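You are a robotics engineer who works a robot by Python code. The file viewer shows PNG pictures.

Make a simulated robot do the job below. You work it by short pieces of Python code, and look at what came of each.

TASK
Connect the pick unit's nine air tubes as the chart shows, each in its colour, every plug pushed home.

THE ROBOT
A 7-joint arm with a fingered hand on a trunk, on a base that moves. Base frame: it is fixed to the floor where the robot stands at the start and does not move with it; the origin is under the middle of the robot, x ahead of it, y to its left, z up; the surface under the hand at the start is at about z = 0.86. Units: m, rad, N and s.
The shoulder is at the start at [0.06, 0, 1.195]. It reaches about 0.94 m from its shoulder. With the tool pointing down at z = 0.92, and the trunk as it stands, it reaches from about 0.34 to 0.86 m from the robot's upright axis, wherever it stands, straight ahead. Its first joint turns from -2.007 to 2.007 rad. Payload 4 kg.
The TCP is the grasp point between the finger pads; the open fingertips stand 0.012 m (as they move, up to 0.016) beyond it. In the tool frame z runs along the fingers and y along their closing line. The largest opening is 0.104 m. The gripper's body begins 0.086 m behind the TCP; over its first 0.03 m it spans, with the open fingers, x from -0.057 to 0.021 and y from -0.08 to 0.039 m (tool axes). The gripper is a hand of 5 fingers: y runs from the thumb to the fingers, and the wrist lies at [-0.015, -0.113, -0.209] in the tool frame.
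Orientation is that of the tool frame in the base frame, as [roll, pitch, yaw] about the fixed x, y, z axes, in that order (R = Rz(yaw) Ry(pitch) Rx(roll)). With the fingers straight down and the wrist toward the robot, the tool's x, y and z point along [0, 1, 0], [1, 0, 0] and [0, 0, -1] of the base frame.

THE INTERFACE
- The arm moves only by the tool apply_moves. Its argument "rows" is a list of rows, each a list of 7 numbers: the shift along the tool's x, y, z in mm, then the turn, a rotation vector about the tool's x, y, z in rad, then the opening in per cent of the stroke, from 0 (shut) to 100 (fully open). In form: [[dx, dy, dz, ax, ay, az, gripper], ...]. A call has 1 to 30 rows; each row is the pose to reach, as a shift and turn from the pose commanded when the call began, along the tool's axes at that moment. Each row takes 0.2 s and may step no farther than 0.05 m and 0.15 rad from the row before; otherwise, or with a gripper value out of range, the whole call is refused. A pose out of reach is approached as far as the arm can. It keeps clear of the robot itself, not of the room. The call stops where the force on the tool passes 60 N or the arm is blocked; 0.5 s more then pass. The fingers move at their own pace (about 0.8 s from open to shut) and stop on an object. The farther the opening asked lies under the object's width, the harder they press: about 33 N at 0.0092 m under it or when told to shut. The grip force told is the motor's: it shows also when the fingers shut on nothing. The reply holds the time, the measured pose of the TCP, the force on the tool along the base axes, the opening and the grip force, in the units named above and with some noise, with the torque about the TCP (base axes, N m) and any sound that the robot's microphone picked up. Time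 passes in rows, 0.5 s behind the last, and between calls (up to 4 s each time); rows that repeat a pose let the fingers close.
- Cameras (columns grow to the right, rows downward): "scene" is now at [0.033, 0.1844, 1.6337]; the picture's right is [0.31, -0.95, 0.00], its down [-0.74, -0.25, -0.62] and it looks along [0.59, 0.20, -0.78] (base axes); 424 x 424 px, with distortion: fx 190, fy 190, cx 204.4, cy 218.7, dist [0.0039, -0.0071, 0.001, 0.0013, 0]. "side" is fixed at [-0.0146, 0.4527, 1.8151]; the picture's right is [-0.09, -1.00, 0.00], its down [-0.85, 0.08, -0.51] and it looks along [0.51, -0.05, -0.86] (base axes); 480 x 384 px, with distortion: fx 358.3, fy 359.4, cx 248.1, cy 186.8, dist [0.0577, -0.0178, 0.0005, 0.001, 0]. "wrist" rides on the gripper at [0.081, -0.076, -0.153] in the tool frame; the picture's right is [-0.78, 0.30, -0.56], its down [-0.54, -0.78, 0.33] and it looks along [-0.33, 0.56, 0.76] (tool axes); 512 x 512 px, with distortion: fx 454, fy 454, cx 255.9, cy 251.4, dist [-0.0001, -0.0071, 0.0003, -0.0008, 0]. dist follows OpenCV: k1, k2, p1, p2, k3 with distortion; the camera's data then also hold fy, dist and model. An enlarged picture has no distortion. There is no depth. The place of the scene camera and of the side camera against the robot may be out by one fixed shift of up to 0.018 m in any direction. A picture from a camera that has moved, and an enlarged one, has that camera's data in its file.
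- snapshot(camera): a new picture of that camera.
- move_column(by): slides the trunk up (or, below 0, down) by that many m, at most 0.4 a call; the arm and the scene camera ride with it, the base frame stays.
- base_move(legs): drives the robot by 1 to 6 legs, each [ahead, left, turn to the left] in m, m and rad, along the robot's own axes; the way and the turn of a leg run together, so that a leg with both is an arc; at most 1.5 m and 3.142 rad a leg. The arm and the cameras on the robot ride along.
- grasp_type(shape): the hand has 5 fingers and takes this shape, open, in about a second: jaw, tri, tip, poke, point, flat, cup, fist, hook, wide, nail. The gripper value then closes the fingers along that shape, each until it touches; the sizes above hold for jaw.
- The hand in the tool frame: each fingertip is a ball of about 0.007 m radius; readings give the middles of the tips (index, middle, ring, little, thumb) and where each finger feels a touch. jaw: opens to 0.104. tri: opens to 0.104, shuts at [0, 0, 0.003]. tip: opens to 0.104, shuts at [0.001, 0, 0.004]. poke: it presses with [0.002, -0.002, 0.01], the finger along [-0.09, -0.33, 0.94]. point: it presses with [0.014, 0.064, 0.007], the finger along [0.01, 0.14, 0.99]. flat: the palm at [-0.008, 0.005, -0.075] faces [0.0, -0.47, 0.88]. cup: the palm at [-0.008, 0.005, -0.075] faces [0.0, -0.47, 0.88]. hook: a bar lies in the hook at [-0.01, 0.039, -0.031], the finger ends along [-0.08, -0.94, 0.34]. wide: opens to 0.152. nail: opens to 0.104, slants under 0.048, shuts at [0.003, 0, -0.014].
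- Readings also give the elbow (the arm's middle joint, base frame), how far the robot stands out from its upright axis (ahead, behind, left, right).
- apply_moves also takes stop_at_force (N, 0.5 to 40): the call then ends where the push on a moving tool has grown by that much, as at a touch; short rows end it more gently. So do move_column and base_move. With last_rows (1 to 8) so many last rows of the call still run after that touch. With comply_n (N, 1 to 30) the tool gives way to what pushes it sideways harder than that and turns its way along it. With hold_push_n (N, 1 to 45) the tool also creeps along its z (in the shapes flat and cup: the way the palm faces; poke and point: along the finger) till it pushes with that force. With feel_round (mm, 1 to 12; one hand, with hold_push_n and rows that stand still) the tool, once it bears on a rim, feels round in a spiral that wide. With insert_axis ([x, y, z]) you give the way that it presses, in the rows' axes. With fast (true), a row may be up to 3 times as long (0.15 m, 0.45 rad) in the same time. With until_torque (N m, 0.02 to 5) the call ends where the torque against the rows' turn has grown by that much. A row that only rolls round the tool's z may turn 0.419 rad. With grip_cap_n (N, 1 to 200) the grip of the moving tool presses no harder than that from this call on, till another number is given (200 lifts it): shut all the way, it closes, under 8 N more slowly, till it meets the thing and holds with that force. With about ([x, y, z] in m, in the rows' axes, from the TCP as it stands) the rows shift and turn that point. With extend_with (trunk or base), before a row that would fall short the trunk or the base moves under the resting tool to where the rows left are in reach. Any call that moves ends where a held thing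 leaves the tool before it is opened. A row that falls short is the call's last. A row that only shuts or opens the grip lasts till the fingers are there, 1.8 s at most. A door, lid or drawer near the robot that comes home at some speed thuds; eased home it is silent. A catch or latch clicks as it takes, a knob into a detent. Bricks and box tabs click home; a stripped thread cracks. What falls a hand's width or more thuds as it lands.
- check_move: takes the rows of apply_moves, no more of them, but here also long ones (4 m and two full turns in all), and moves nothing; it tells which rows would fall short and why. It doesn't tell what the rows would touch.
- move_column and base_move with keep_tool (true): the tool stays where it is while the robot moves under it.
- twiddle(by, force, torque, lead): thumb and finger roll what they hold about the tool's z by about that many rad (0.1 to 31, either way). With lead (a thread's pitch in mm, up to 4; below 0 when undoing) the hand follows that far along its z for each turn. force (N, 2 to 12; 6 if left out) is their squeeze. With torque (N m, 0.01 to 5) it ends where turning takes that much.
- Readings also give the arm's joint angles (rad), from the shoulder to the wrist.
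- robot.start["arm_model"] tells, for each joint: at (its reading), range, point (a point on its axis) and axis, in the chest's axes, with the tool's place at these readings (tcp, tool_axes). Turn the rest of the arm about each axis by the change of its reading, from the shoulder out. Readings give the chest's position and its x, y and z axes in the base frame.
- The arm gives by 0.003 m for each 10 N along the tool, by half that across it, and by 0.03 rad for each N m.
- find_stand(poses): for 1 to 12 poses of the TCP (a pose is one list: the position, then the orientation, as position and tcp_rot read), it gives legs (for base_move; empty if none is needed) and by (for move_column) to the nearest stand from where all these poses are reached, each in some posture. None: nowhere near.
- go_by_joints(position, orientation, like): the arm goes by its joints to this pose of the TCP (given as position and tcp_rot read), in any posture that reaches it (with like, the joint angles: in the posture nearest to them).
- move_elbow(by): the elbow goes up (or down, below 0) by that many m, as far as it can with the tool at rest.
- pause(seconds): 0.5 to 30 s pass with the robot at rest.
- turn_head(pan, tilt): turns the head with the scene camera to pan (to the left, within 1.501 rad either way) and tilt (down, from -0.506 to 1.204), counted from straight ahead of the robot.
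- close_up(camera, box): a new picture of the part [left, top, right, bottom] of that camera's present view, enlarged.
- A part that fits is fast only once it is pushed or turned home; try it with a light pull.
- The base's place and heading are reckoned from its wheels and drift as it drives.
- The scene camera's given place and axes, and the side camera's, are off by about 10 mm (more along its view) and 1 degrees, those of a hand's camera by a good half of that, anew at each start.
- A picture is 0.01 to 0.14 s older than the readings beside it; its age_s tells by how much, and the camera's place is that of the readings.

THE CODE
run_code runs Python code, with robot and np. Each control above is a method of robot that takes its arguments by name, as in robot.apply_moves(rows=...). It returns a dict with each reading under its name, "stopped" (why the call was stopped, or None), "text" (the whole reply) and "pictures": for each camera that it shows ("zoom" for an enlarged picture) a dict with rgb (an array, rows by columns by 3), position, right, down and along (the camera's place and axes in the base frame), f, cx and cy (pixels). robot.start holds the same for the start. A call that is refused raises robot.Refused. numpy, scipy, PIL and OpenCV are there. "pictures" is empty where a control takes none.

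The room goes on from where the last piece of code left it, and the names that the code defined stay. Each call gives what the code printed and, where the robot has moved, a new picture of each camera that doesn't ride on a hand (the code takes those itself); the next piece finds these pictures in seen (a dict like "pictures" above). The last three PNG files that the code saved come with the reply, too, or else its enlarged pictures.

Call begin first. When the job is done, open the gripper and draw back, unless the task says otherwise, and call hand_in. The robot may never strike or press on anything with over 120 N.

Request:
begin()

```text
The code runs in /workdir/runs/start0.
time_s: 0.0
position: [0.4962, 0.079, 1.1728]
tcp_rot: [-3.14, 0.0, 1.57]
force: [-0.3, 0.9, 0.0]
wrist_torque: [0.03, 0.03, 0.01]
gripper_width: 0.1036
grip_force: 0.1
shape: jaw
fingertips: [[0.0064, 0.0577, 0.0031], [-0.0111, 0.0597, 0.004], [-0.0281, 0.0596, 0.0004], [-0.0428, 0.0575, -0.0192], [0.0, -0.0592, 0.0015]]
joint angles: [-0.07, 0.052, 0.131, 1.998, -0.281, 0.471, 0.408]
elbow: [0.0781, 0.0003, 1.5446]
trunk travel left (down, up): [-0.775, 0.215]
robot x, y, heading: [-0.0009, 0.0021, -0.001]
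stands out: [0.573, 0.276, 0.276, 0.276]
chest position: [0.0005, 0.0006, 1.1949]
chest axes: [[1.0, 0.0, -0.0008], [0.0, 1.0, -0.0008], [0.0008, 0.0008, 1.0]]
head pan, tilt: [0.319, 0.895]
at 0 s; pictures: scene, side
```

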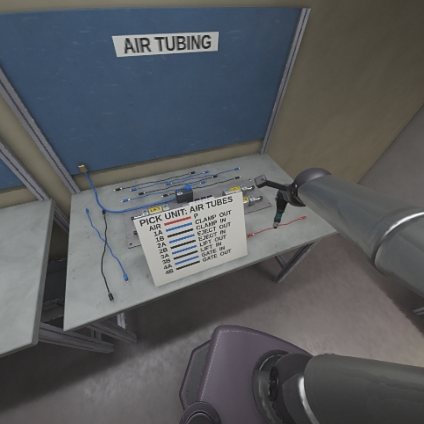

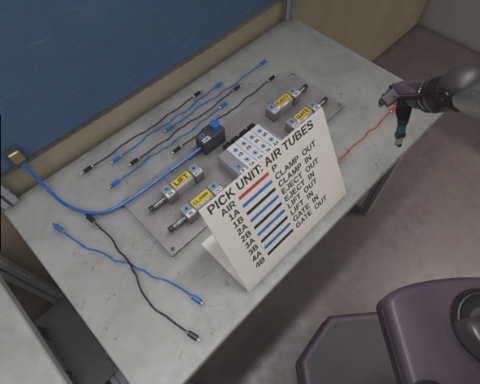

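```python
from PIL import Image
import cv2, json
def save(p,name):
    Image.fromarray(p['rgb']).save(name)
print(robot.start.keys())
print(robot.start['arm_model'])
r=robot.close_up(camera='side',box=[190,100,360,290]); save(r['pictures']['zoom'],'a.png'); print(r['text'])
r=robot.close_up(camera='side',box=[130,60,350,260]); save(r['pictures']['zoom'],'b.png')
r=robot.snapshot(camera='wrist'); save(r['pictures']['wrist'],'c.png'); print({k:v for k,v in r['pictures']['wrist'].items() if k!='rgb'})
```

```text
dict_keys(['stopped', 'text', 'time_s', 'position', 'tcp_rot', 'force', 'wrist_torque', 'gripper_width', 'grip_force', 'shape', 'fingertips', 'joint angles', 'elbow', 'trunk travel left (down, up)', 'robot x, y, heading', 'stands out', 'chest position', 'chest axes', 'head pan, tilt', 'pictures', 'arm_model'])
{'at': [-0.06981, 0.05219, 0.13142, 1.99875, -0.28082, 0.47072, 0.40893], 'range': [[-1.95477, 1.95477], [-0.31416, 2.70526], [-2.56563, 2.56563], [0.03491, 2.6529], [-2.86234, 2.86234], [-2.00713, 2.00713], [-3.00197, 3.00197]], 'point': [[0.0591, -0.0009, -0.0998], [0.059, -0.001, 0.0002], [0.0644, -0.0007, 0.105], [0.0769, 0.0, 0.3497], [0.1742, 0.0203, 0.2981], [0.3811, 0.0633, 0.1885], [0.4232, 0.0633, 0.1327]], 'axis': [[0.0008, 0.0008, -1.0], [-0.0697, 0.9976, 0.0007], [0.0511, 0.0028, 0.9987], [-0.1997, 0.9798, 0.0074], [0.8691, 0.1807, -0.4605], [-0.3173, 0.9178, -0.2388], [0.6025, 0.0006, -0.7981]], 'slides': [False, False, False, False, False, False, False], 'tcp': [0.4947, 0.0784, -0.0206], 'tool_axes': [[0.0, 1.0, 0.0008], [1.0, 0.0, 0.0009], [0.0009, 0.0008, -1.0]]}
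2.04 times; it has an f, cx and cy of its own
{'position': array([0.4211, 0.1622, 1.3262]), 'right': array([ 0.2965, -0.7752,  0.5578]), 'down': array([-0.7769, -0.5354, -0.3313]), 'along': array([ 0.5555, -0.3351, -0.761 ]), 'f': 454.0, 'cx': 255.9, 'cy': 251.4, 'fy': 454.0, 'dist': array([-0.0001, -0.0071,  0.0003, -0.0008,  0.    ]), 'model': 'radial', 'age_s': 0.044}
at 0 s; pictures: a.png, b.png, c.png
```

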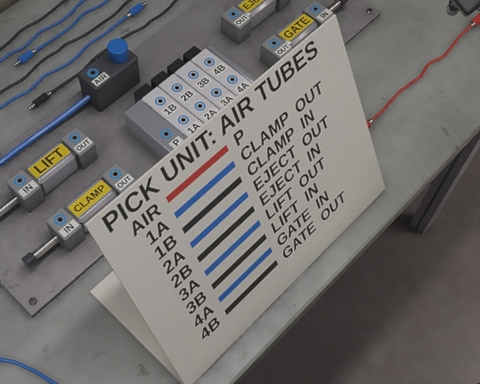

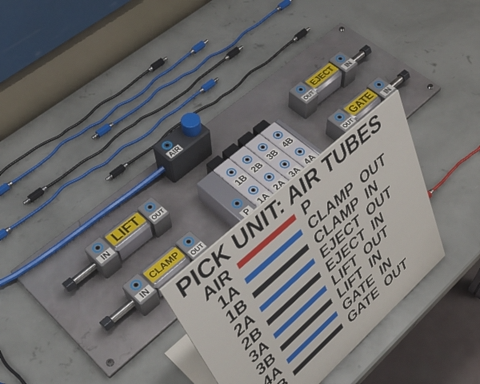

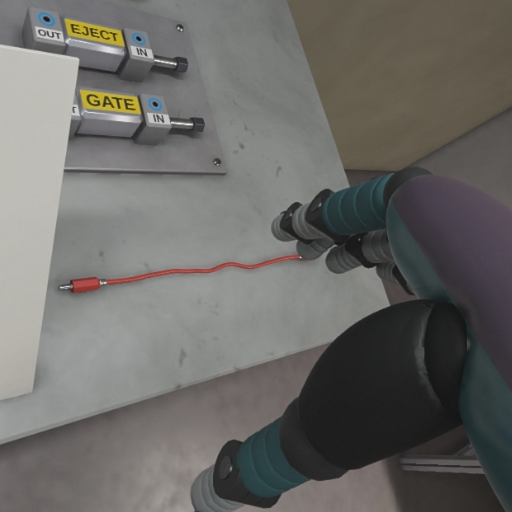

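```python
r=robot.close_up(camera='scene',box=[130,185,260,295]); save(r['pictures']['zoom'],'a.png'); print(r['text'])
r=robot.close_up(camera='side',box=[60,40,290,210]); save(r['pictures']['zoom'],'b.png')
r=robot.close_up(camera='side',box=[30,190,240,360]); save(r['pictures']['zoom'],'c.png')
import time
```

```text
3.26 times; it has an f, cx and cy of its own
at 0 s; pictures: a.png, b.png, c.png
```

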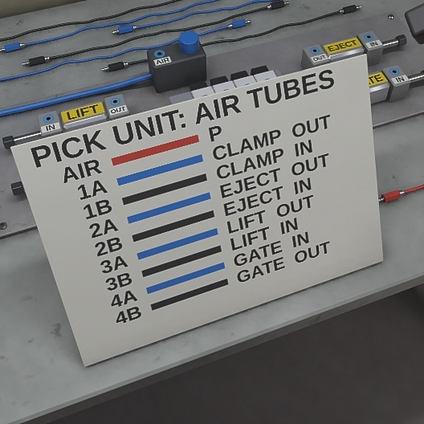

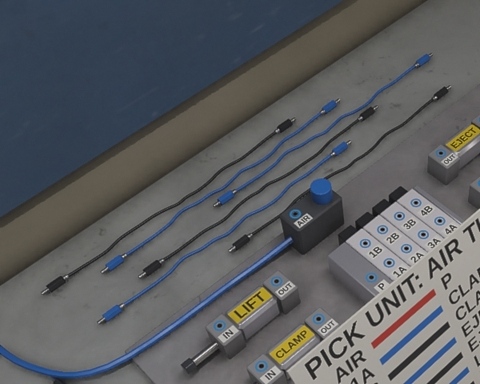

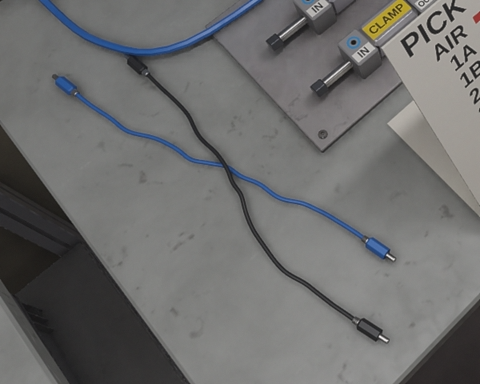

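```python
src = r'''
import numpy as np, cv2, pickle
from PIL import Image
from scipy.spatial.transform import Rotation as Rot
np.set_printoptions(precision=4,suppress=True,linewidth=160)
def save(p,name):
    Image.fromarray(p['rgb'] if isinstance(p,dict) else p).save(name)
def camR(p):
    R=np.array([p['right'],p['down'],p['along']]).T
    u,s,vt=np.linalg.svd(R); return u@vt
def camK(p):
    return np.array([[p['f'],0,p['cx']],[0,p.get('fy',p['f']),p['cy']],[0,0,1.]])
def camD(p):
    d=p.get('dist',None)
    return np.zeros(5) if d is None else np.array(d,float)
def ray(p,uv):
    n=cv2.undistortPoints(np.array(uv,float).reshape(1,1,2),camK(p),camD(p)).ravel()
    d=camR(p)@np.array([n[0],n[1],1.]); return np.array(p['position'],float),d/np.linalg.norm(d)
def onz(p,uv,z):
    o,d=ray(p,uv); return o+d*(z-o[2])/d[2]
def proj(p,X):
    X=np.atleast_2d(np.array(X,float)); Xc=(X-np.array(p['position']))@camR(p)
    uv,_=cv2.projectPoints(Xc,np.zeros(3),np.zeros(3),camK(p),camD(p)); return uv.reshape(-1,2)
def tri(obs):
    A=np.zeros((3,3));b=np.zeros(3)
    for p,uv in obs:
        o,d=ray(p,uv);M=np.eye(3)-np.outer(d,d);A+=M;b+=M@o
    X=np.linalg.solve(A,b)
    return X,[np.linalg.norm(proj(p,X)[0]-uv) for p,uv in obs]
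def rpy2R(r): return Rot.from_euler('xyz',r).as_matrix()
def R2rpy(R): return Rot.from_matrix(R).as_euler('xyz')
def rv(v): return Rot.from_rotvec(v).as_matrix()
def unit(v): v=np.array(v,float); return v/np.linalg.norm(v)
'''
open('lib0.py','w').write(src); exec(src)
sc=robot.start['pictures']['scene']; sd=robot.start['pictures']['side']
for n,a,b in [('tbl FL',(64,331),None),('tbl BR',(266,153),(292,20)),('chart TL',(133,221),(199,212)),('chart TR',(242,191),(323,108)),('chart BL',(156,286),(249,290)),('chart BR',(248,256),(345,193)),('black L near',(111,298),(195,337)),('blue L near',(126,278),(198,300)),('knob',(188,186),(215,124))]:
    if b: print(n,tri([(sc,a),(sd,b)]))
    else: print(n,onz(sc,a,0.86))
for a in [(64,331),(266,153),(308,210),(76,195),(305,217),(250,235)]: print(a,onz(sc,a,0.86))
```

```text
tbl FL [-0.0198  0.692   0.86  ]
tbl BR (array([1.3587, 0.1442, 0.8514]), [np.float64(0.7790014743064896), np.float64(1.3681011841765758)])
chart TL (array([0.3265, 0.5246, 1.1469]), [np.float64(1.5245086453301875), np.float64(2.384063881782436)])
chart TR (array([0.5891, 0.2133, 1.1409]), [np.float64(2.0978504353345446), np.float64(3.24916201016826)])
chart BL (array([0.2134, 0.4294, 0.9353]), [np.float64(1.6144008855740246), np.float64(2.382704641110281)])
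chart BR (array([0.4707, 0.1255, 0.8982]), [np.float64(2.978845292143383), np.float64(4.40477299806009)])
black L near (array([0.123 , 0.561 , 0.9347]), [np.float64(0.9875768732085217), np.float64(1.4747905413348825)])
blue L near (array([0.2045, 0.5539, 0.9292]), [np.float64(1.0531381012517258), np.float64(1.6159505931076188)])
knob (array([0.6965, 0.4882, 0.9934]), [np.float64(0.5926099463082156), np.float64(1.0113677230906497)])
(64, 331) [-0.0198  0.692   0.86  ]
(266, 153) [1.3352 0.147  0.86  ]
(308, 210) [ 0.8535 -0.1344  0.86  ]
(76, 195) [0.5543 1.1412 0.86  ]
(305, 217) [ 0.797 -0.119  0.86 ]
(250, 235) [0.5936 0.135  0.86  ]
at 0 s; pictures: none, as the robot has not moved
```

```python
r=robot.move_column(by=0.2); print(r['text'])
r=robot.base_move(legs=[[0,0,0.80]]); print(r['text'])
r=robot.turn_head(pan=0.0,tilt=0.95)
r=robot.snapshot(camera='wrist'); save(r['pictures']['wrist'],'c.png'); print(r.keys())
```

```text
time_s: 2.9
position: [0.4965, 0.0806, 1.3724]
tcp_rot: [-3.139, 0.002, 1.57]
force: [0.5, -0.6, 0.3]
wrist_torque: [-0.02, 0.01, 0.0]
gripper_width: 0.1036
grip_force: 0.0
shape: jaw
fingertips: [[0.0064, 0.0577, 0.0031], [-0.0111, 0.0597, 0.004], [-0.0281, 0.0596, 0.0004], [-0.0428, 0.0575, -0.0192], [0.0, -0.0592, 0.0015]]
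joint angles: [-0.073, 0.054, 0.127, 1.998, -0.283, 0.469, 0.41]
elbow: [0.0802, 0.0011, 1.7426]
trunk travel left (down, up): [-0.975, 0.015]
robot x, y, heading: [-0.0009, 0.0021, -0.001]
stands out: [0.573, 0.276, 0.276, 0.276]
chest position: [0.0008, 0.0015, 1.3944]
chest axes: [[1.0, 0.0, -0.0009], [0.0, 1.0, -0.0008], [0.0009, 0.0008, 1.0]]
head pan, tilt: [0.319, 0.895]
time_s: 5.4
position: [0.2846, 0.4143, 1.3745]
tcp_rot: [-3.14, 0.002, 2.381]
force: [-0.1, -0.5, -0.1]
wrist_torque: [0.03, 0.0, -0.02]
gripper_width: 0.1036
grip_force: 0.1
shape: jaw
fingertips: [[0.0064, 0.0577, 0.0031], [-0.0111, 0.0597, 0.004], [-0.0281, 0.0596, 0.0004], [-0.0428, 0.0575, -0.0192], [0.0, -0.0592, 0.0015]]
joint angles: [-0.073, 0.052, 0.127, 1.997, -0.281, 0.473, 0.407]
elbow: [0.0529, 0.0582, 1.7448]
trunk travel left (down, up): [-0.974, 0.016]
robot x, y, heading: [-0.003, -0.0032, 0.816]
stands out: [0.573, 0.276, 0.276, 0.276]
chest position: [-0.0005, 0.0019, 1.3945]
chest axes: [[0.6885, 0.7252, -0.0009], [-0.7252, 0.6885, -0.0007], [0.0001, 0.0011, 1.0]]
head pan, tilt: [0.319, 0.895]
dict_keys(['stopped', 'text', 'taken', 'pictures'])
at 7 s; pictures: scene, side, c.png
```

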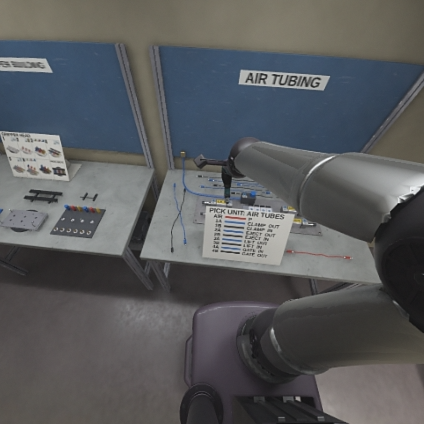

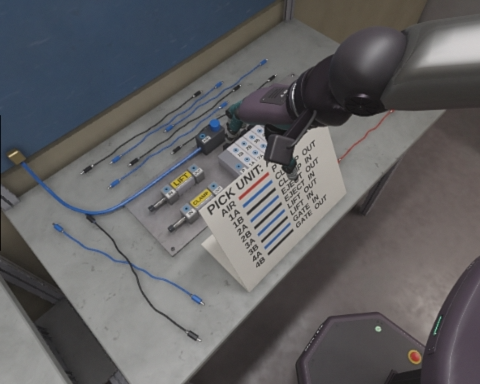

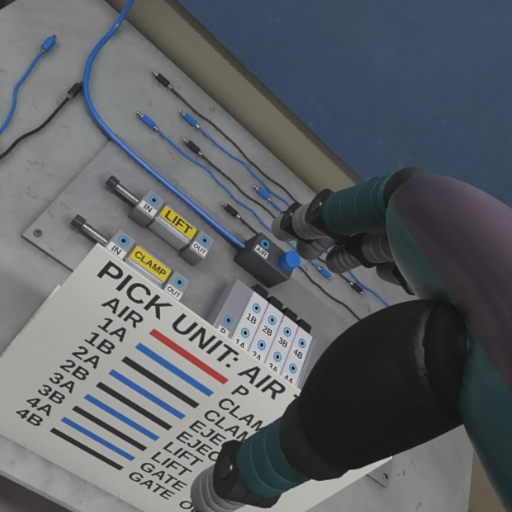

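```python
w1=r['pictures']['wrist']
src1=r'''
class St: pass
S=St()
def upd(r):
    if 'position' in r:
        S.r=r; S.p=np.array(r['position'],float); S.R=rpy2R(r['tcp_rot']); S.q=np.array(r['joint angles']); S.w=r['gripper_width']
    return r
def brief(r=None):
    r=r or S.r
    print('t',r['time_s'],'stop',r['stopped'],'p',r['position'],'rot',r['tcp_rot'],'F',r['force'],'w',r['gripper_width'],'gf',r['grip_force'],'q',r['joint angles'])
def read(t=0.5): return upd(robot.pause(seconds=t))
def mkrows(p0,R0,wps,grip,ds=0.04,da=0.12):
    rows=[];pc,Rc=p0,R0
    for (p,R) in wps:
        p=np.array(p,float)
        w=Rot.from_matrix(Rc.T@R).as_rotvec()
        n=max(1,int(np.ceil(max(np.linalg.norm(p-pc)/ds,np.linalg.norm(w)/da))))
        for i in range(1,n+1):
            pi=pc+(p-pc)*i/n; Ri=Rc@rv(w*i/n)
            rows.append((pi,Ri))
        pc,Rc=p,R
    return rows
def rel(p0,R0,poses,grip):
    return [[float(x) for x in list(R0.T@(p-p0)*1000)+list(Rot.from_matrix(R0.T@R).as_rotvec())+[grip]] for p,R in poses]
def path(wps,grip=None,ds=0.04,da=0.12,**kw):
    if grip is None: grip=S.g
    S.g=grip
    poses=mkrows(S.p,S.R,wps,grip,ds,da)
    p0,R0=S.p,S.R
    while poses:
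        ch,poses=poses[:30],poses[30:]
        r=upd(robot.apply_moves(rows=rel(p0,R0,ch,grip),**kw))
        if r['stopped']: print('STOPPED',r['stopped']); return r
        p0,R0=ch[-1]
    return r
def goto(p,R=None,grip=None,**kw):
    return path([(p,S.R if R is None else R)],grip,**kw)
def check(wps,grip=50):
    return robot.check_move(rows=rel(S.p,S.R,[(np.array(p,float),R) for p,R in wps],grip))
def snap(cam='wrist',name=None):
    p=robot.snapshot(camera=cam)['pictures'][cam]
    if name: save(p,name)
    return p
def zoom(box,cam='wrist',name=None):
    p=robot.close_up(camera=cam,box=[float(b) for b in box])['pictures']['zoom']
    if name: save(p,name)
    return p
'''
open('lib1.py','w').write(src1); exec(src1)
S.g=100; read(); brief()
w0=None
for n,a,b in [('chart TL',(97,243),(199,212)),('LIFT IN',(152,198),(164,189)),('LIFT OUT',(203,240),(196,170)),('CLAMP IN',(123,240),(186,213)),('AIR',(265,244),(201,139)),('1B',(256,307),(236,152)),('4B',(304,341),(263,131)),('screw',(37,232),(173,250)),('blackplug',(160,78),(86,170))]:
    print(n,tri([(w1,a),(sd,b)]))
print(S.r['text'])
```

```text
t 7.1 stop None p [0.2846, 0.4143, 1.3746] rot [-3.14, 0.002, 2.381] F [0.6, -0.1, 0.0] w 0.1036 gf 0.1 q [-0.073, 0.052, 0.127, 1.997, -0.279, 0.473, 0.407]
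chart TL (array([0.291 , 0.515 , 1.2216]), [np.float64(3.367558608450623), np.float64(1.2610243248287816)])
LIFT IN (array([0.4358, 0.6134, 1.0646]), [np.float64(6.552570223113073), np.float64(3.269532659993843)])
LIFT OUT (array([0.4372, 0.5293, 1.1369]), [np.float64(5.485989094079822), np.float64(2.5721256153515064)])
CLAMP IN (array([0.3808, 0.5652, 1.0548]), [np.float64(0.8200139377819979), np.float64(0.38376995277551906)])
AIR (array([0.566 , 0.5237, 1.0828]), [np.float64(5.826108258194704), np.float64(3.028465326817824)])
1B (array([0.4241, 0.4393, 1.2082]), [np.float64(8.777965526897797), np.float64(3.768104768921557)])
4B (array([0.4165, 0.393 , 1.2705]), [np.float64(20.805039689787478), np.float64(8.193459988727577)])
screw (array([0.305 , 0.6001, 1.0178]), [np.float64(0.2812250418425215), np.float64(0.12806863393972007)])
blackplug (array([0.545 , 0.8337, 1.0065]), [np.float64(7.008937849800278), np.float64(4.08975521793585)])
time_s: 7.1
position: [0.2846, 0.4143, 1.3746]
tcp_rot: [-3.14, 0.002, 2.381]
force: [0.6, -0.1, 0.0]
mean force: [-0.31, 0.01, -0.11]
wrist_torque: [-0.02, -0.03, -0.01]
gripper_width: 0.1036
grip_force: 0.1
shape: jaw
fingertips: [[0.0064, 0.0577, 0.0031], [-0.0111, 0.0597, 0.004], [-0.0281, 0.0596, 0.0004], [-0.0428, 0.0575, -0.0192], [0.0, -0.0592, 0.0015]]
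joint angles: [-0.073, 0.052, 0.127, 1.997, -0.279, 0.473, 0.407]
elbow: [0.0529, 0.0582, 1.7448]
trunk travel left (down, up): [-0.974, 0.016]
robot x, y, heading: [-0.003, -0.0032, 0.816]
stands out: [0.573, 0.276, 0.276, 0.276]
chest position: [-0.0007, 0.0019, 1.3945]
chest axes: [[0.6888, 0.725, -0.0008], [-0.725, 0.6888, -0.0008], [0.0, 0.0012, 1.0]]
head pan, tilt: [0.0, 0.949]
at 7 s; pictures: scene, side
```

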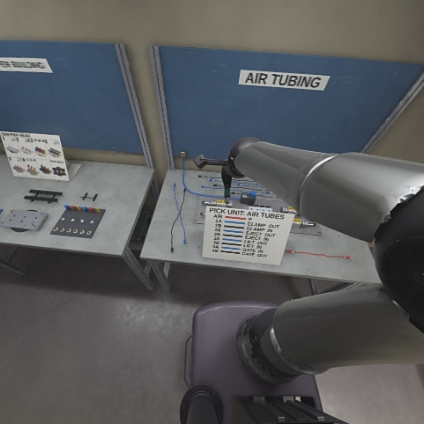

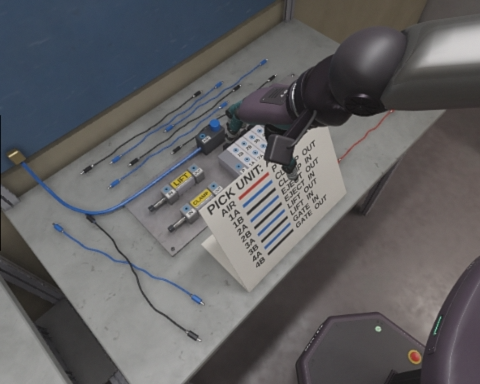

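```python
h=0.816; F=np.array([np.cos(h),np.sin(h),0]); L=np.array([-np.sin(h),np.cos(h),0]); U=np.array([0,0,1.])
p1=S.p.copy(); R1=S.R.copy()
goto(p1+0.2*F+0.08*L); brief(); w2=snap(name='a.png')
goto(p1+0.2*F-0.15*L); brief(); w3=snap(name='b.png')
goto(p1+0.0*F-0.15*L); brief(); w4=snap(name='c.png')
```

```text
t 8.9 stop None p [0.3593, 0.6168, 1.3738] rot [-3.138, 0.002, 2.381] F [-0.8, 0.3, -0.2] w 0.1034 gf 0.0 q [-0.202, 0.621, 0.122, 1.225, -0.374, 0.703, 0.49]
t 11.2 stop None p [0.5352, 0.4547, 1.3743] rot [-3.14, 0.002, 2.381] F [-0.1, 0.1, 0.4] w 0.1034 gf 0.0 q [0.358, 0.606, 0.304, 1.269, -0.12, 0.649, -0.091]
t 13.0 stop None p [0.3919, 0.3115, 1.3714] rot [3.141, 0.002, 2.381] F [-0.4, 0.1, 0.3] w 0.1034 gf 0.1 q [0.693, 0.07, 0.454, 1.99, 0.264, 0.473, -0.447]
at 13 s; pictures: scene, side, a.png, b.png, c.png
```

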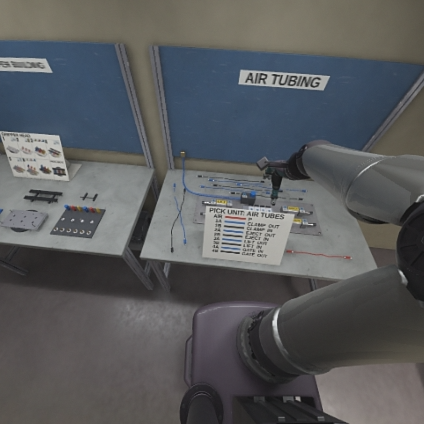

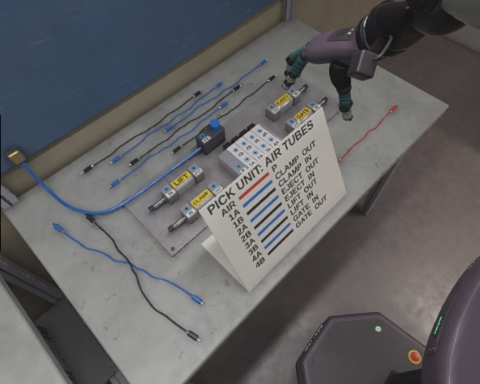

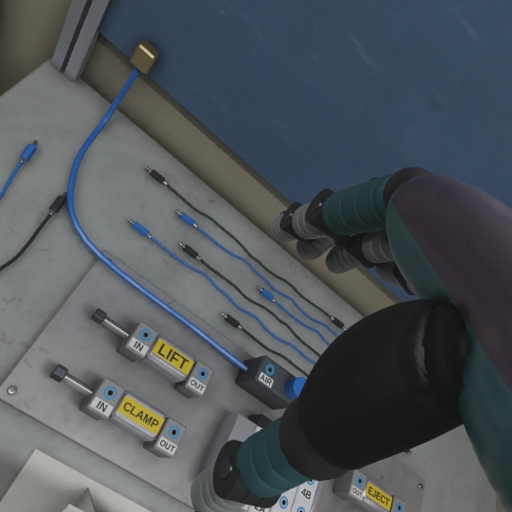

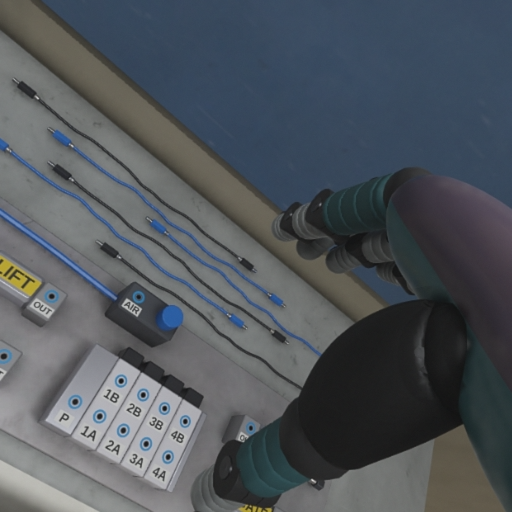

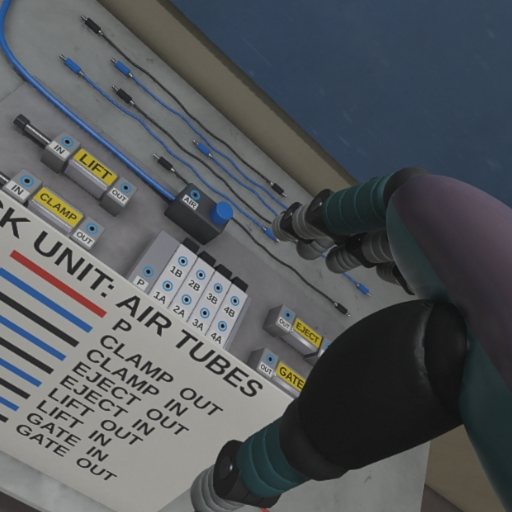

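```python
w0=None
pts={'LIFT IN':[(w1,(152,198)),(w2,(145,335)),(w4,(67,141))],
'LIFT OUT':[(w1,(203,240)),(w2,(202,373)),(w3,(51,296)),(w4,(123,185))],
'CLAMP IN':[(w1,(123,240)),(w2,(109,393)),(w4,(26,180))],
'CLAMP OUT':[(w1,(177,282)),(w2,(174,431)),(w3,(4,355)),(w4,(92,228))],
'AIR':[(w1,(265,244)),(w2,(270,369)),(w3,(139,297)),(w4,(195,194))],
'1B':[(w1,(256,307)),(w3,(121,381)),(w4,(182,260))],
'4B':[(w1,(304,341)),(w3,(185,421)),(w4,(234,298))],
'P':[(w1,(227,320)),(w3,(76,402)),(w4,(148,272))],
'4A':[(w1,(292,368)),(w3,(168,457)),(w4,(221,326))],
'EJ OUT':[(w2,(360,480)),(w3,(251,426)),(w4,(288,316))],
'bk1 L':[(w1,(162,80)),(w2,(156,176)),(w3,(27,90)),(w4,(93,25))],
'bk3 L':[(w1,(231,211)),(w2,(231,320)),(w3,(109,250)),(w4,(165,163))],
'bk1 R':[(w3,(246,264)),(w4,(276,188)),(w2,(338,324))],
'chartTL':[(w1,(97,243)),(sc,(133,221))],
}
def tf(X): return np.array([X@F,X@L,X[2]])
for n,o in pts.items():
    X,e=tri(o); print(n,X,tf(X),np.round(e,1))
sc2=seen['scene']
for n,o in {'chartTL':[(w1,(97,243)),(sc2,(207,205)),(sc,(133,221))],'chartTR':[(w4,(295,398)),(sc2,(297,212)),(sc,(242,191)),(sd,(323,108))]}.items():
    X,e=tri(o); print(n,X,tf(X),np.round(e,1))
for a in [(140,258),(378,279),(168,170),(339,175),(202,257),(280,266)]:
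    X=onz(sc2,a,0.86); print(a,X,tf(X))
```

```text
LIFT IN [0.5096 0.6673 0.9178] [0.8352 0.086  0.9178] [2.6 1.3 1.7]
LIFT OUT [0.5784 0.5898 0.9151] [ 0.8259 -0.0172  0.9151] [1.2 0.8 2.5 1.4]
CLAMP IN [0.4427 0.6074 0.9171] [0.7457 0.0937 0.9171] [1.1 0.5 0.8]
CLAMP OUT [0.5144 0.5304 0.9091] [ 0.7388 -0.0113  0.9091] [2.2 1.5 1.  0.5]
AIR [0.6863 0.5595 0.933 ] [ 0.8778 -0.1166  0.933 ] [1.1 0.1 1.6 0.2]
1B [0.6373 0.4586 0.9147] [ 0.7707 -0.15    0.9147] [1.6 2.1 0.2]
4B [0.7023 0.3792 0.9264] [ 0.7574 -0.2518  0.9264] [1.5 1.5 1. ]
P [0.5794 0.452  0.9072] [ 0.7262 -0.1124  0.9072] [1.8 2.  0.4]
4A [0.6727 0.3434 0.9093] [ 0.7111 -0.2548  0.9093] [1.6 1.7 0.5]
EJ OUT [0.8187 0.3261 0.9   ] [ 0.7985 -0.3729  0.9   ] [0.5 0.7 0.4]
bk1 L [0.6326 0.9328 0.8661] [1.1129 0.1783 0.8661] [1.3 0.8 1.3 0.8]
bk3 L [0.6929 0.6539 0.8617] [ 0.9511 -0.0567  0.8617] [0.4 0.5 1.  0.6]
bk1 R [0.9314 0.5848 0.8694] [ 1.0641 -0.2778  0.8694] [0.9 0.8 0.1]
chartTL [0.3314 0.5433 1.1212] [0.6227 0.1308 1.1212] [5.4 1.5]
chartTL [0.3307 0.5456 1.1183] [0.624  0.133  1.1183] [3.  0.9 2.1]
chartTR [0.5887 0.2219 1.1379] [ 0.565  -0.2768  1.1379] [16.1  0.8  2.1  6.3]
(140, 258) [-0.0475  0.6822  0.86  ] [0.4644 0.502  0.86  ]
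(378, 279) [ 0.7703 -0.2523  0.86  ] [ 0.344 -0.734  0.86 ]
(168, 170) [0.5025 1.1561 0.86  ] [1.1864 0.426  0.86  ]
(339, 175) [1.3959 0.2295 0.86  ] [ 1.1236 -0.8595  0.86  ]
(202, 257) [0.2017 0.4534 0.86  ] [0.4685 0.1637 0.86  ]
(280, 266) [0.4668 0.1313 0.86  ] [ 0.4155 -0.2501  0.86  ]
at 13 s; pictures: none, as the robot has not moved
```

```python
for sh in ['tip','nail','tri']:
    r=upd(robot.grasp_type(shape=sh)); print(sh,r['fingertips'],r['gripper_width'])
    for g in [30,20,10]:
        r=goto(S.p,grip=g); r=read(); print('  ',g,r['fingertips'],r['gripper_width'],r['grip_force'])
    a=snap()['rgb']
    uv=proj(sd,S.p+[0,0,0.06])[0]
    b=zoom([uv[0]-75,uv[1]-60,uv[0]+75,uv[1]+60],'side')['rgb']
    uv=proj(seen['scene'],S.p+[0,0,0.06])[0]
    c=zoom([uv[0]-36,uv[1]-36,uv[0]+36,uv[1]+36],'scene')['rgb']
    im=np.zeros((512,512+480+424,3),np.uint8); im[:,:512]=a; im[:b.shape[0],512:512+b.shape[1]]=b; im[:c.shape[0],992:992+c.shape[1]]=c
    save(im,sh+'.png')
```

```text
tip [[0.0013, 0.0581, 0.0029], [-0.0092, -0.0023, -0.0447], [-0.0252, -0.0071, -0.0528], [-0.0368, -0.0092, -0.0572], [0.0, -0.0592, 0.0015]] 0.1034
   30 [[0.0001, 0.0229, 0.0036], [-0.0092, -0.0038, -0.0471], [-0.0249, -0.0073, -0.0544], [-0.0372, -0.0079, -0.061], [0.0004, -0.0225, 0.0034]] 0.0282 0.0
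   20 [[-0.0001, 0.0164, 0.0042], [-0.0092, -0.0038, -0.0471], [-0.0249, -0.0072, -0.056], [-0.0373, -0.0078, -0.0622], [0.0004, -0.0184, 0.0031]] 0.0195 0.1
   10 [[0.0002, 0.0106, 0.0034], [-0.0092, -0.0038, -0.0471], [-0.0255, -0.0067, -0.0547], [-0.0372, -0.0077, -0.0613], [-0.0003, -0.0134, 0.0032]] 0.0098 0.1
nail [[0.0001, 0.056, 0.0029], [-0.0092, -0.0038, -0.0471], [-0.0255, -0.0067, -0.0547], [-0.0372, -0.0077, -0.0613], [0.0004, -0.0587, 0.0017]] 0.0968
   30 [[0.0023, 0.024, -0.0133], [-0.0092, -0.0038, -0.0471], [-0.0255, -0.0067, -0.0547], [-0.0363, -0.0084, -0.0622], [0.002, -0.0245, -0.0148]] 0.0315 0.0
   20 [[0.0026, 0.0169, -0.0136], [-0.0092, -0.0038, -0.0471], [-0.0255, -0.0067, -0.0547], [-0.0372, -0.0084, -0.061], [0.0023, -0.0179, -0.0148]] 0.0204 0.0
   10 [[0.0042, 0.0118, -0.0127], [-0.0092, -0.0038, -0.0471], [-0.0255, -0.0067, -0.0547], [-0.0358, -0.0078, -0.0612], [0.0028, -0.0126, -0.0156]] 0.0098 0.2
tri [[0.006, 0.0567, 0.002], [-0.0095, 0.0535, 0.0043], [-0.0255, -0.0067, -0.0547], [-0.0358, -0.0078, -0.0612], [0.0003, -0.0583, 0.0016]] 0.095
   30 [[0.0093, 0.0231, 0.0037], [-0.0092, 0.0232, 0.0044], [-0.0242, -0.0074, -0.0556], [-0.0356, -0.0082, -0.0608], [-0.0003, -0.0231, 0.0026]] 0.0295 0.3
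   20 [[0.0083, 0.0186, 0.0039], [-0.0094, 0.0176, 0.0041], [-0.025, -0.0067, -0.0562], [-0.0367, -0.0082, -0.0615], [0.0, -0.0183, 0.0026]] 0.0216 0.0
   10 [[0.0084, 0.0124, 0.0039], [-0.0089, 0.0129, 0.0039], [-0.025, -0.0067, -0.0562], [-0.0367, -0.0082, -0.0615], [0.0005, -0.0124, 0.0028]] 0.011 0.1
at 33 s; pictures: scene, side, tip.png, nail.png, tri.png
```

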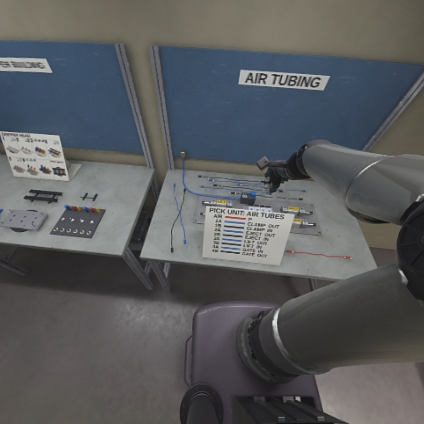

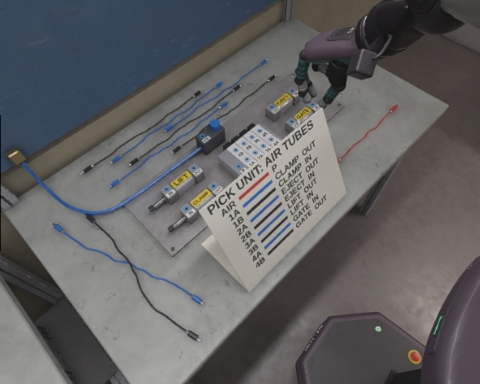

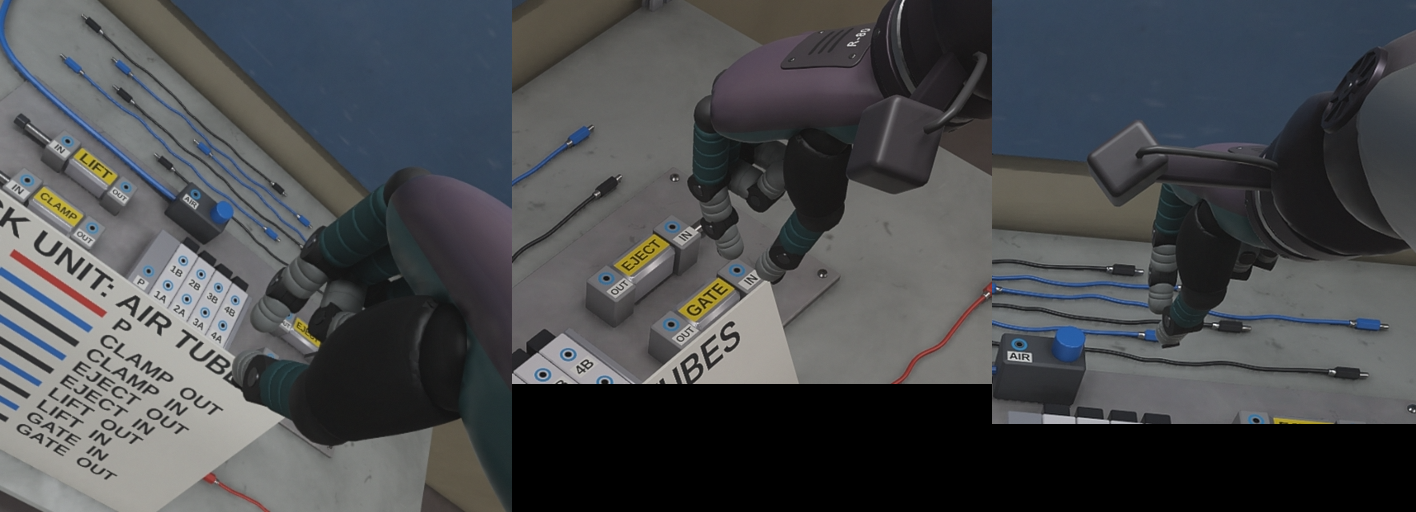

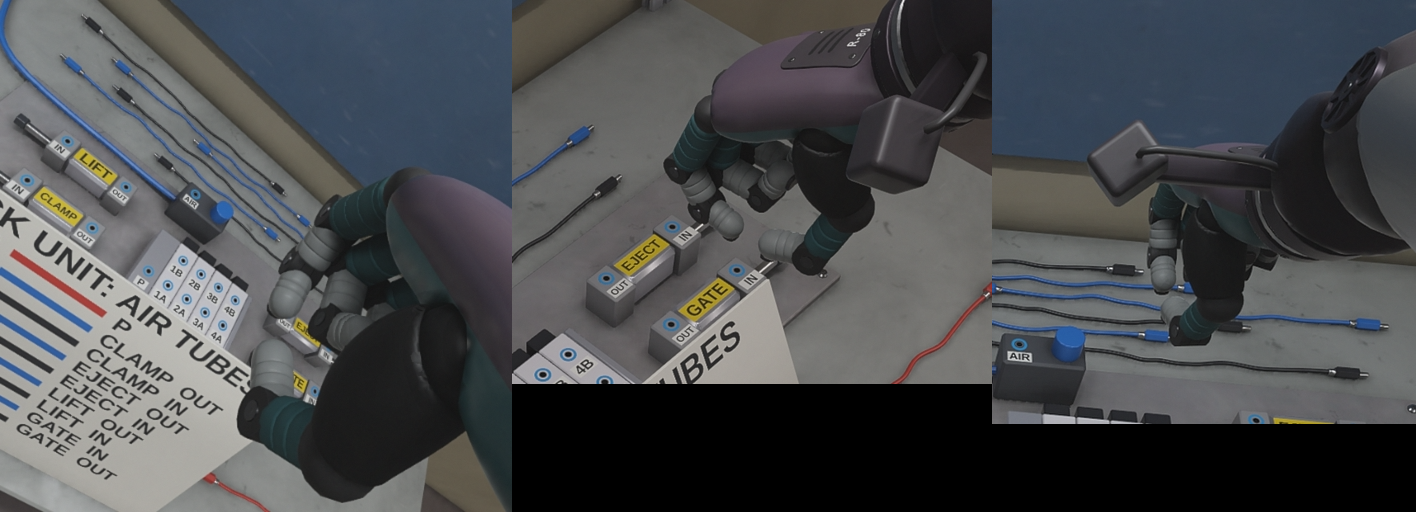

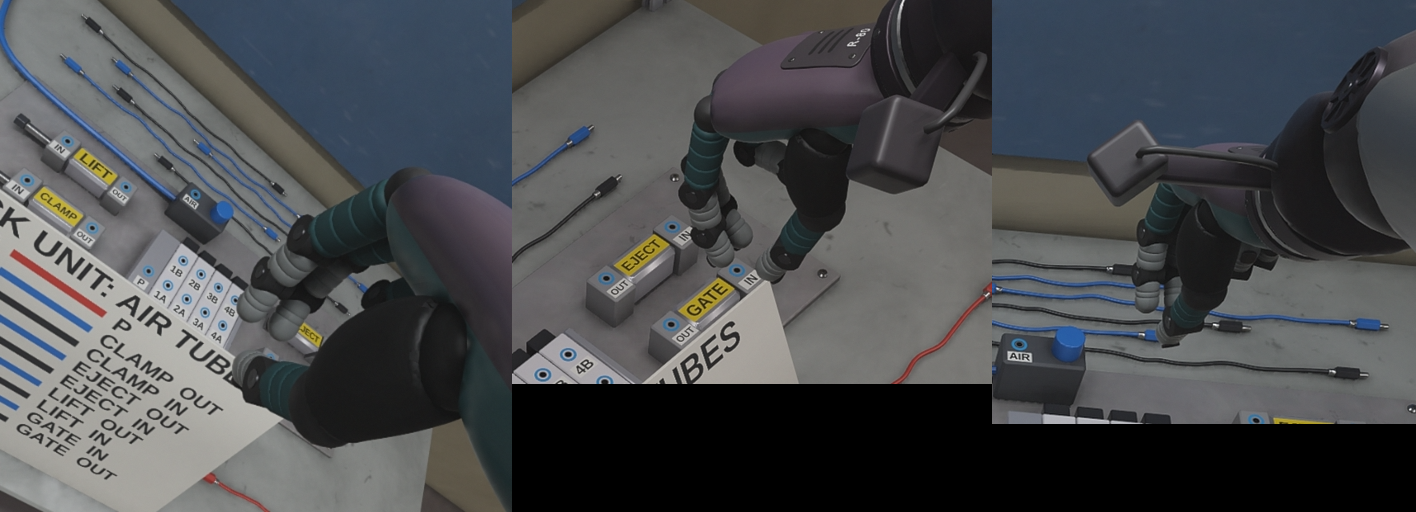

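```python
src2=r'''
AM=robot.start['arm_model']
Q0=np.array(AM['at']);QR=np.array(AM['range']);PT=np.array(AM['point']);AX=np.array(AM['axis']);AX/=np.linalg.norm(AX,axis=1)[:,None]
TCP0=np.array(AM['tcp']);_u,_s,_vt=np.linalg.svd(np.array(AM['tool_axes']).T);RT0=_u@_vt
def _rod(a,t):
    K=np.array([[0,-a[2],a[1]],[a[2],0,-a[0]],[-a[1],a[0],0]]);return np.eye(3)+np.sin(t)*K+(1-np.cos(t))*K@K
def chest():
    u,s,vt=np.linalg.svd(np.array(S.r['chest axes']).T); return np.array(S.r['chest position'],float),u@vt
def fk(q,C=None):
    cp,cR=C or chest()
    R=cR.copy();t=cp.copy();pts=[];axs=[]
    for i in range(7):
        pts.append(R@PT[i]+t);axs.append(R@AX[i])
        Ri=_rod(AX[i],q[i]-Q0[i]);t=R@(PT[i]-Ri@PT[i])+t;R=R@Ri
    return R@TCP0+t,R@RT0,np.array(pts),np.array(axs)
def ik(p,R,q,C=None,it=60,pref=None,kp=0.0):
    q=np.array(q,float).copy();C=C or chest()
    for k in range(it):
        pp,RR,pts,axs=fk(q,C)
        e=np.r_[p-pp,0.3*Rot.from_matrix(R@RR.T).as_rotvec()]
        if np.linalg.norm(e)<1e-4 and (pref is None or k>15): break
        J=np.vstack([np.cross(axs,pp-pts).T,0.3*axs.T])
        Ji=J.T@np.linalg.inv(J@J.T+1e-4*np.eye(6))
        dq=Ji@e
        if pref is not None and k<it-8: dq+=(np.eye(7)-Ji@J)@(kp*(pref-q))
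        n=np.abs(dq).max()
        if n>0.3: dq*=0.3/n
        q=np.clip(q+dq,QR[:,0],QR[:,1])
    return q,np.linalg.norm(e)
def lookR(dirv,up_hint):
    # tool orientation with camera axis along dirv and picture 'up' near up_hint
    a=unit(dirv); d=-np.array(up_hint,float); d=unit(d-a*(a@d)); rr=np.cross(d,a)
    return np.array([rr,d,a]).T@CAM_R.T
'''
open('lib2.py','w').write(src2); exec(src2)
r=upd(robot.grasp_type(shape='tip')); goto(S.p,grip=20); read()
p,R,pts,axs=fk(S.q); print(p,S.p,Rot.from_matrix(R.T@S.R).as_rotvec(),pts[3],S.r['elbow'])
w=snap(); CAM_R=S.R.T@camR(w); CAM_P=S.R.T@(w['position']-S.p); print(CAM_R,CAM_P)
# look back pose
camp=0.25*F-0.5*L+1.25*U
Rl=lookR(0.15*F+0.75*U-camp,U); pl=camp-Rl@CAM_P
print(tf(pl),R2rpy(Rl))
for s in range(4):
    q,e=ik(pl,Rl,S.q+np.random.randn(7)*0.5*s); print(q,e)
print(check([(pl,Rl)])['text'])
```

```text
[0.3937 0.311  1.3724] [0.3921 0.3115 1.3715] [ 0.0019 -0.0004 -0.0026] [0.0674 0.047  1.7432] [0.0653, 0.0448, 1.7414]
[[-0.7755 -0.5342 -0.3364]
 [ 0.2946 -0.7775  0.5557]
 [-0.5584  0.3319  0.7603]] [ 0.0805 -0.0755 -0.1531]
[ 0.2281 -0.3945  1.0951] [ 2.929  -0.6648 -2.2991]
[ 1.141   1.4275  0.1692  0.8218 -0.153   1.9343 -2.2827] 1.4342204363577697e-07
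[ 0.7998  1.5213 -0.7055  0.8222 -2.6002 -2.0031  0.4836] 4.161905128235713e-06
[ 1.271   1.4724  0.5003  0.8221 -0.4155  1.9725 -2.1413] 2.9420157556892476e-05
[-1.9548 -0.3142  2.5656  1.7843  0.498   1.2093 -2.5318] 0.47433667116876166
every row is in reach
fingertips at the last pose, as now bent (base frame): [[0.431, -0.092, 1.098], [0.478, -0.087, 1.128], [0.493, -0.077, 1.125], [0.504, -0.069, 1.122], [0.455, -0.119, 1.093]]
at 36 s; pictures: scene, side
```

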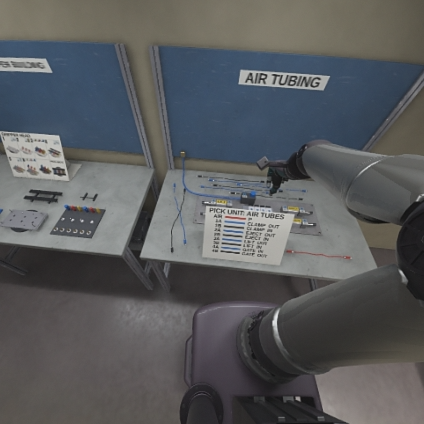

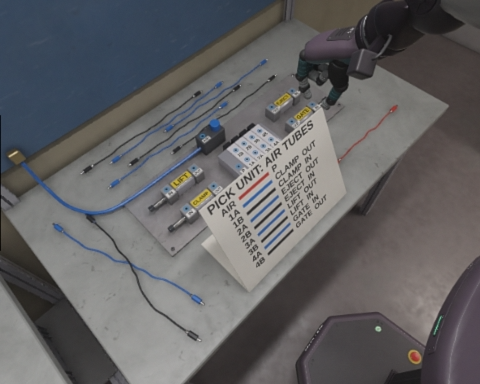

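```python
camp=0.25*F-0.48*L+1.38*U
Rl=lookR(0.2*F+0.8*U-camp,U); pl=camp-Rl@CAM_P
print(tf(pl))
goto(0.35*F-0.45*L+1.36*U); brief()
goto(pl,Rl); brief()
v1=snap(name='a.png')
```

```text
[ 0.2397 -0.389   1.215 ]
t 39.7 stop None p [0.5666, -0.0544, 1.3629] rot [-3.14, -0.001, 2.383] F [0.4, 0.5, 0.5] w 0.0198 gf 0.1 q [1.342, 0.51, 0.197, 1.436, 0.592, 1.019, -1.454]
t 43.6 stop None p [0.4506, -0.0885, 1.2159] rot [3.057, -0.644, -2.475] F [0.2, 0.3, 0.5] w 0.0198 gf 0.0 q [1.171, 1.117, 0.216, 1.019, -0.082, 1.948, -2.142]
at 44 s; pictures: scene, side, a.png
```

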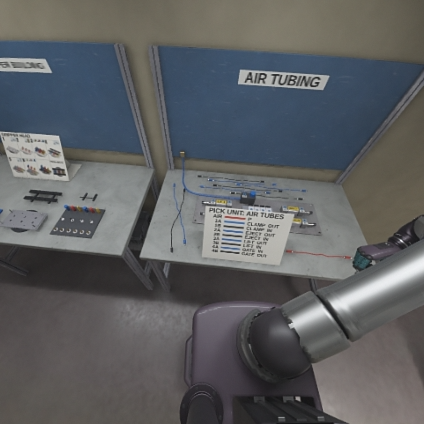

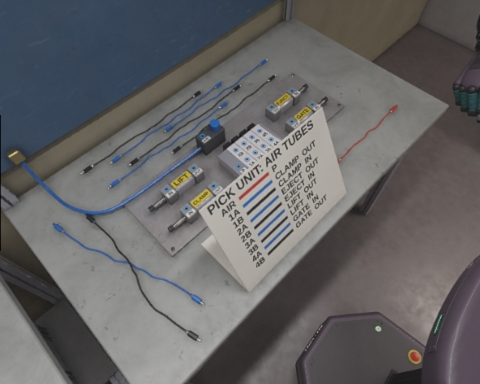

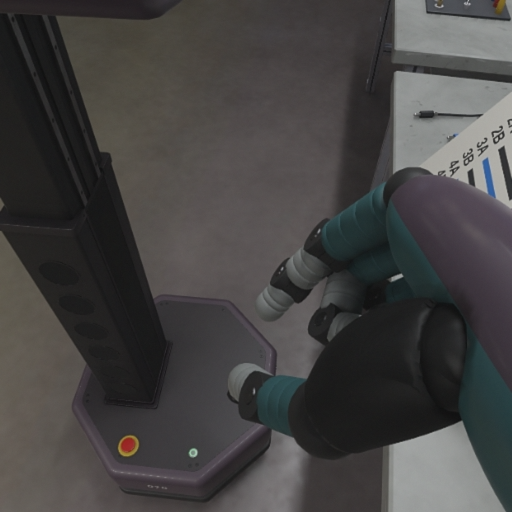

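```python
o,d=ray(v1,(178,3)); 
for l in (-0.1,-0.15,0): 
    t=(l-o@L)/(d@L); print(tf(o+t*d))
o,d=ray(v1,(110,155)); t=(0.06-o@L)/(d@L); print('column front',tf(o+t*d))
print('base front',tf(onz(v1,(276,350),0.2)),tf(onz(v1,(276,350),0.25)))
sc3=seen['scene']
for a in [(166,293),(316,290),(206,306),(262,306)]: print(a,tf(onz(sc3,a,0.0)),tf(onz(sc3,a,1.25)))
zoom([130,160,390,420],'scene','a.png')
zoom([165,285,225,345],'side','b.png')
zoom([400,90,460,150],'wrist','c.png')
```

```text
[ 0.1504 -0.1     1.2263]
[ 0.1638 -0.15    1.2465]
[0.1237 0.     1.186 ]
column front [-0.0309  0.06    0.9335]
base front [0.2453 0.1353 0.2   ] [0.2456 0.1092 0.25  ]
(166, 293) [0.4992 0.5052 0.    ] [0.1814 0.2624 1.25  ]
(316, 290) [ 0.5196 -0.8868  0.    ] [ 0.1879 -0.1776  1.25  ]
(206, 306) [0.3865 0.1368 0.    ] [0.1458 0.146  1.25  ]
(262, 306) [ 0.3844 -0.3604  0.    ] [ 0.1451 -0.0112  1.25  ]
at 44 s; pictures: a.png, b.png, c.png
```

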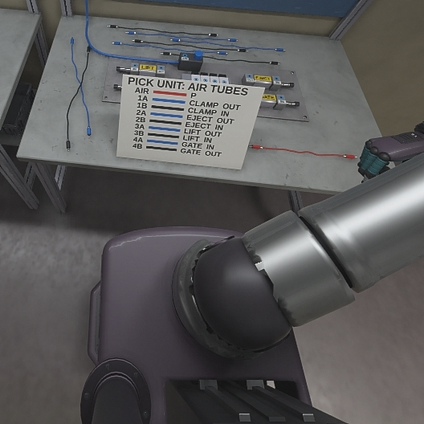

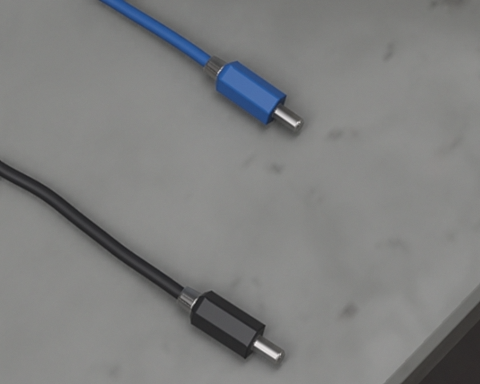

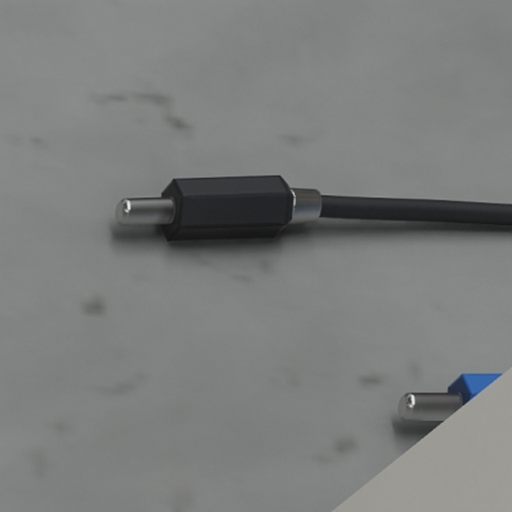

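```python
goto(0.35*F-0.45*L+1.36*U,R1); goto(0.45*F-0.1*L+1.38*U,R1); brief()
r=upd(robot.base_move(legs=[[0,0,-0.085],[0.24,-0.08,0]])); print(r['text'])
w5=snap(name='a.png')
```

```text
t 50.1 stop None p [0.3795, 0.2596, 1.3803] rot [-3.141, 0.005, 2.383] F [0.7, 0.2, -0.1] w 0.0198 gf 0.1 q [0.902, -0.054, 0.501, 2.072, 0.499, 0.564, -0.747]
time_s: 52.9
position: [0.6408, 0.3283, 1.3807]
tcp_rot: [-3.14, 0.003, 2.297]
force: [0.4, 0.1, 0.0]
wrist_torque: [0.0, 0.01, -0.02]
gripper_width: 0.0198
grip_force: 0.0
shape: tip
fingertips: [[0.0004, 0.0171, 0.0041], [-0.0092, -0.0041, -0.0468], [-0.025, -0.0067, -0.0562], [-0.0367, -0.0082, -0.0615], [0.0001, -0.0186, 0.003]]
joint angles: [0.902, -0.054, 0.501, 2.072, 0.497, 0.565, -0.745]
elbow: [0.2636, 0.1461, 1.745]
trunk travel left (down, up): [-0.974, 0.016]
robot x, y, heading: [0.2389, 0.0997, 0.722]
stands out: [0.494, 0.276, 0.276, 0.276]
chest position: [0.2411, 0.1032, 1.3947]
chest axes: [[0.7485, 0.6632, -0.001], [-0.6632, 0.7485, -0.0003], [0.0006, 0.0009, 1.0]]
head pan, tilt: [0.0, 0.949]
at 53 s; pictures: scene, side, a.png
```

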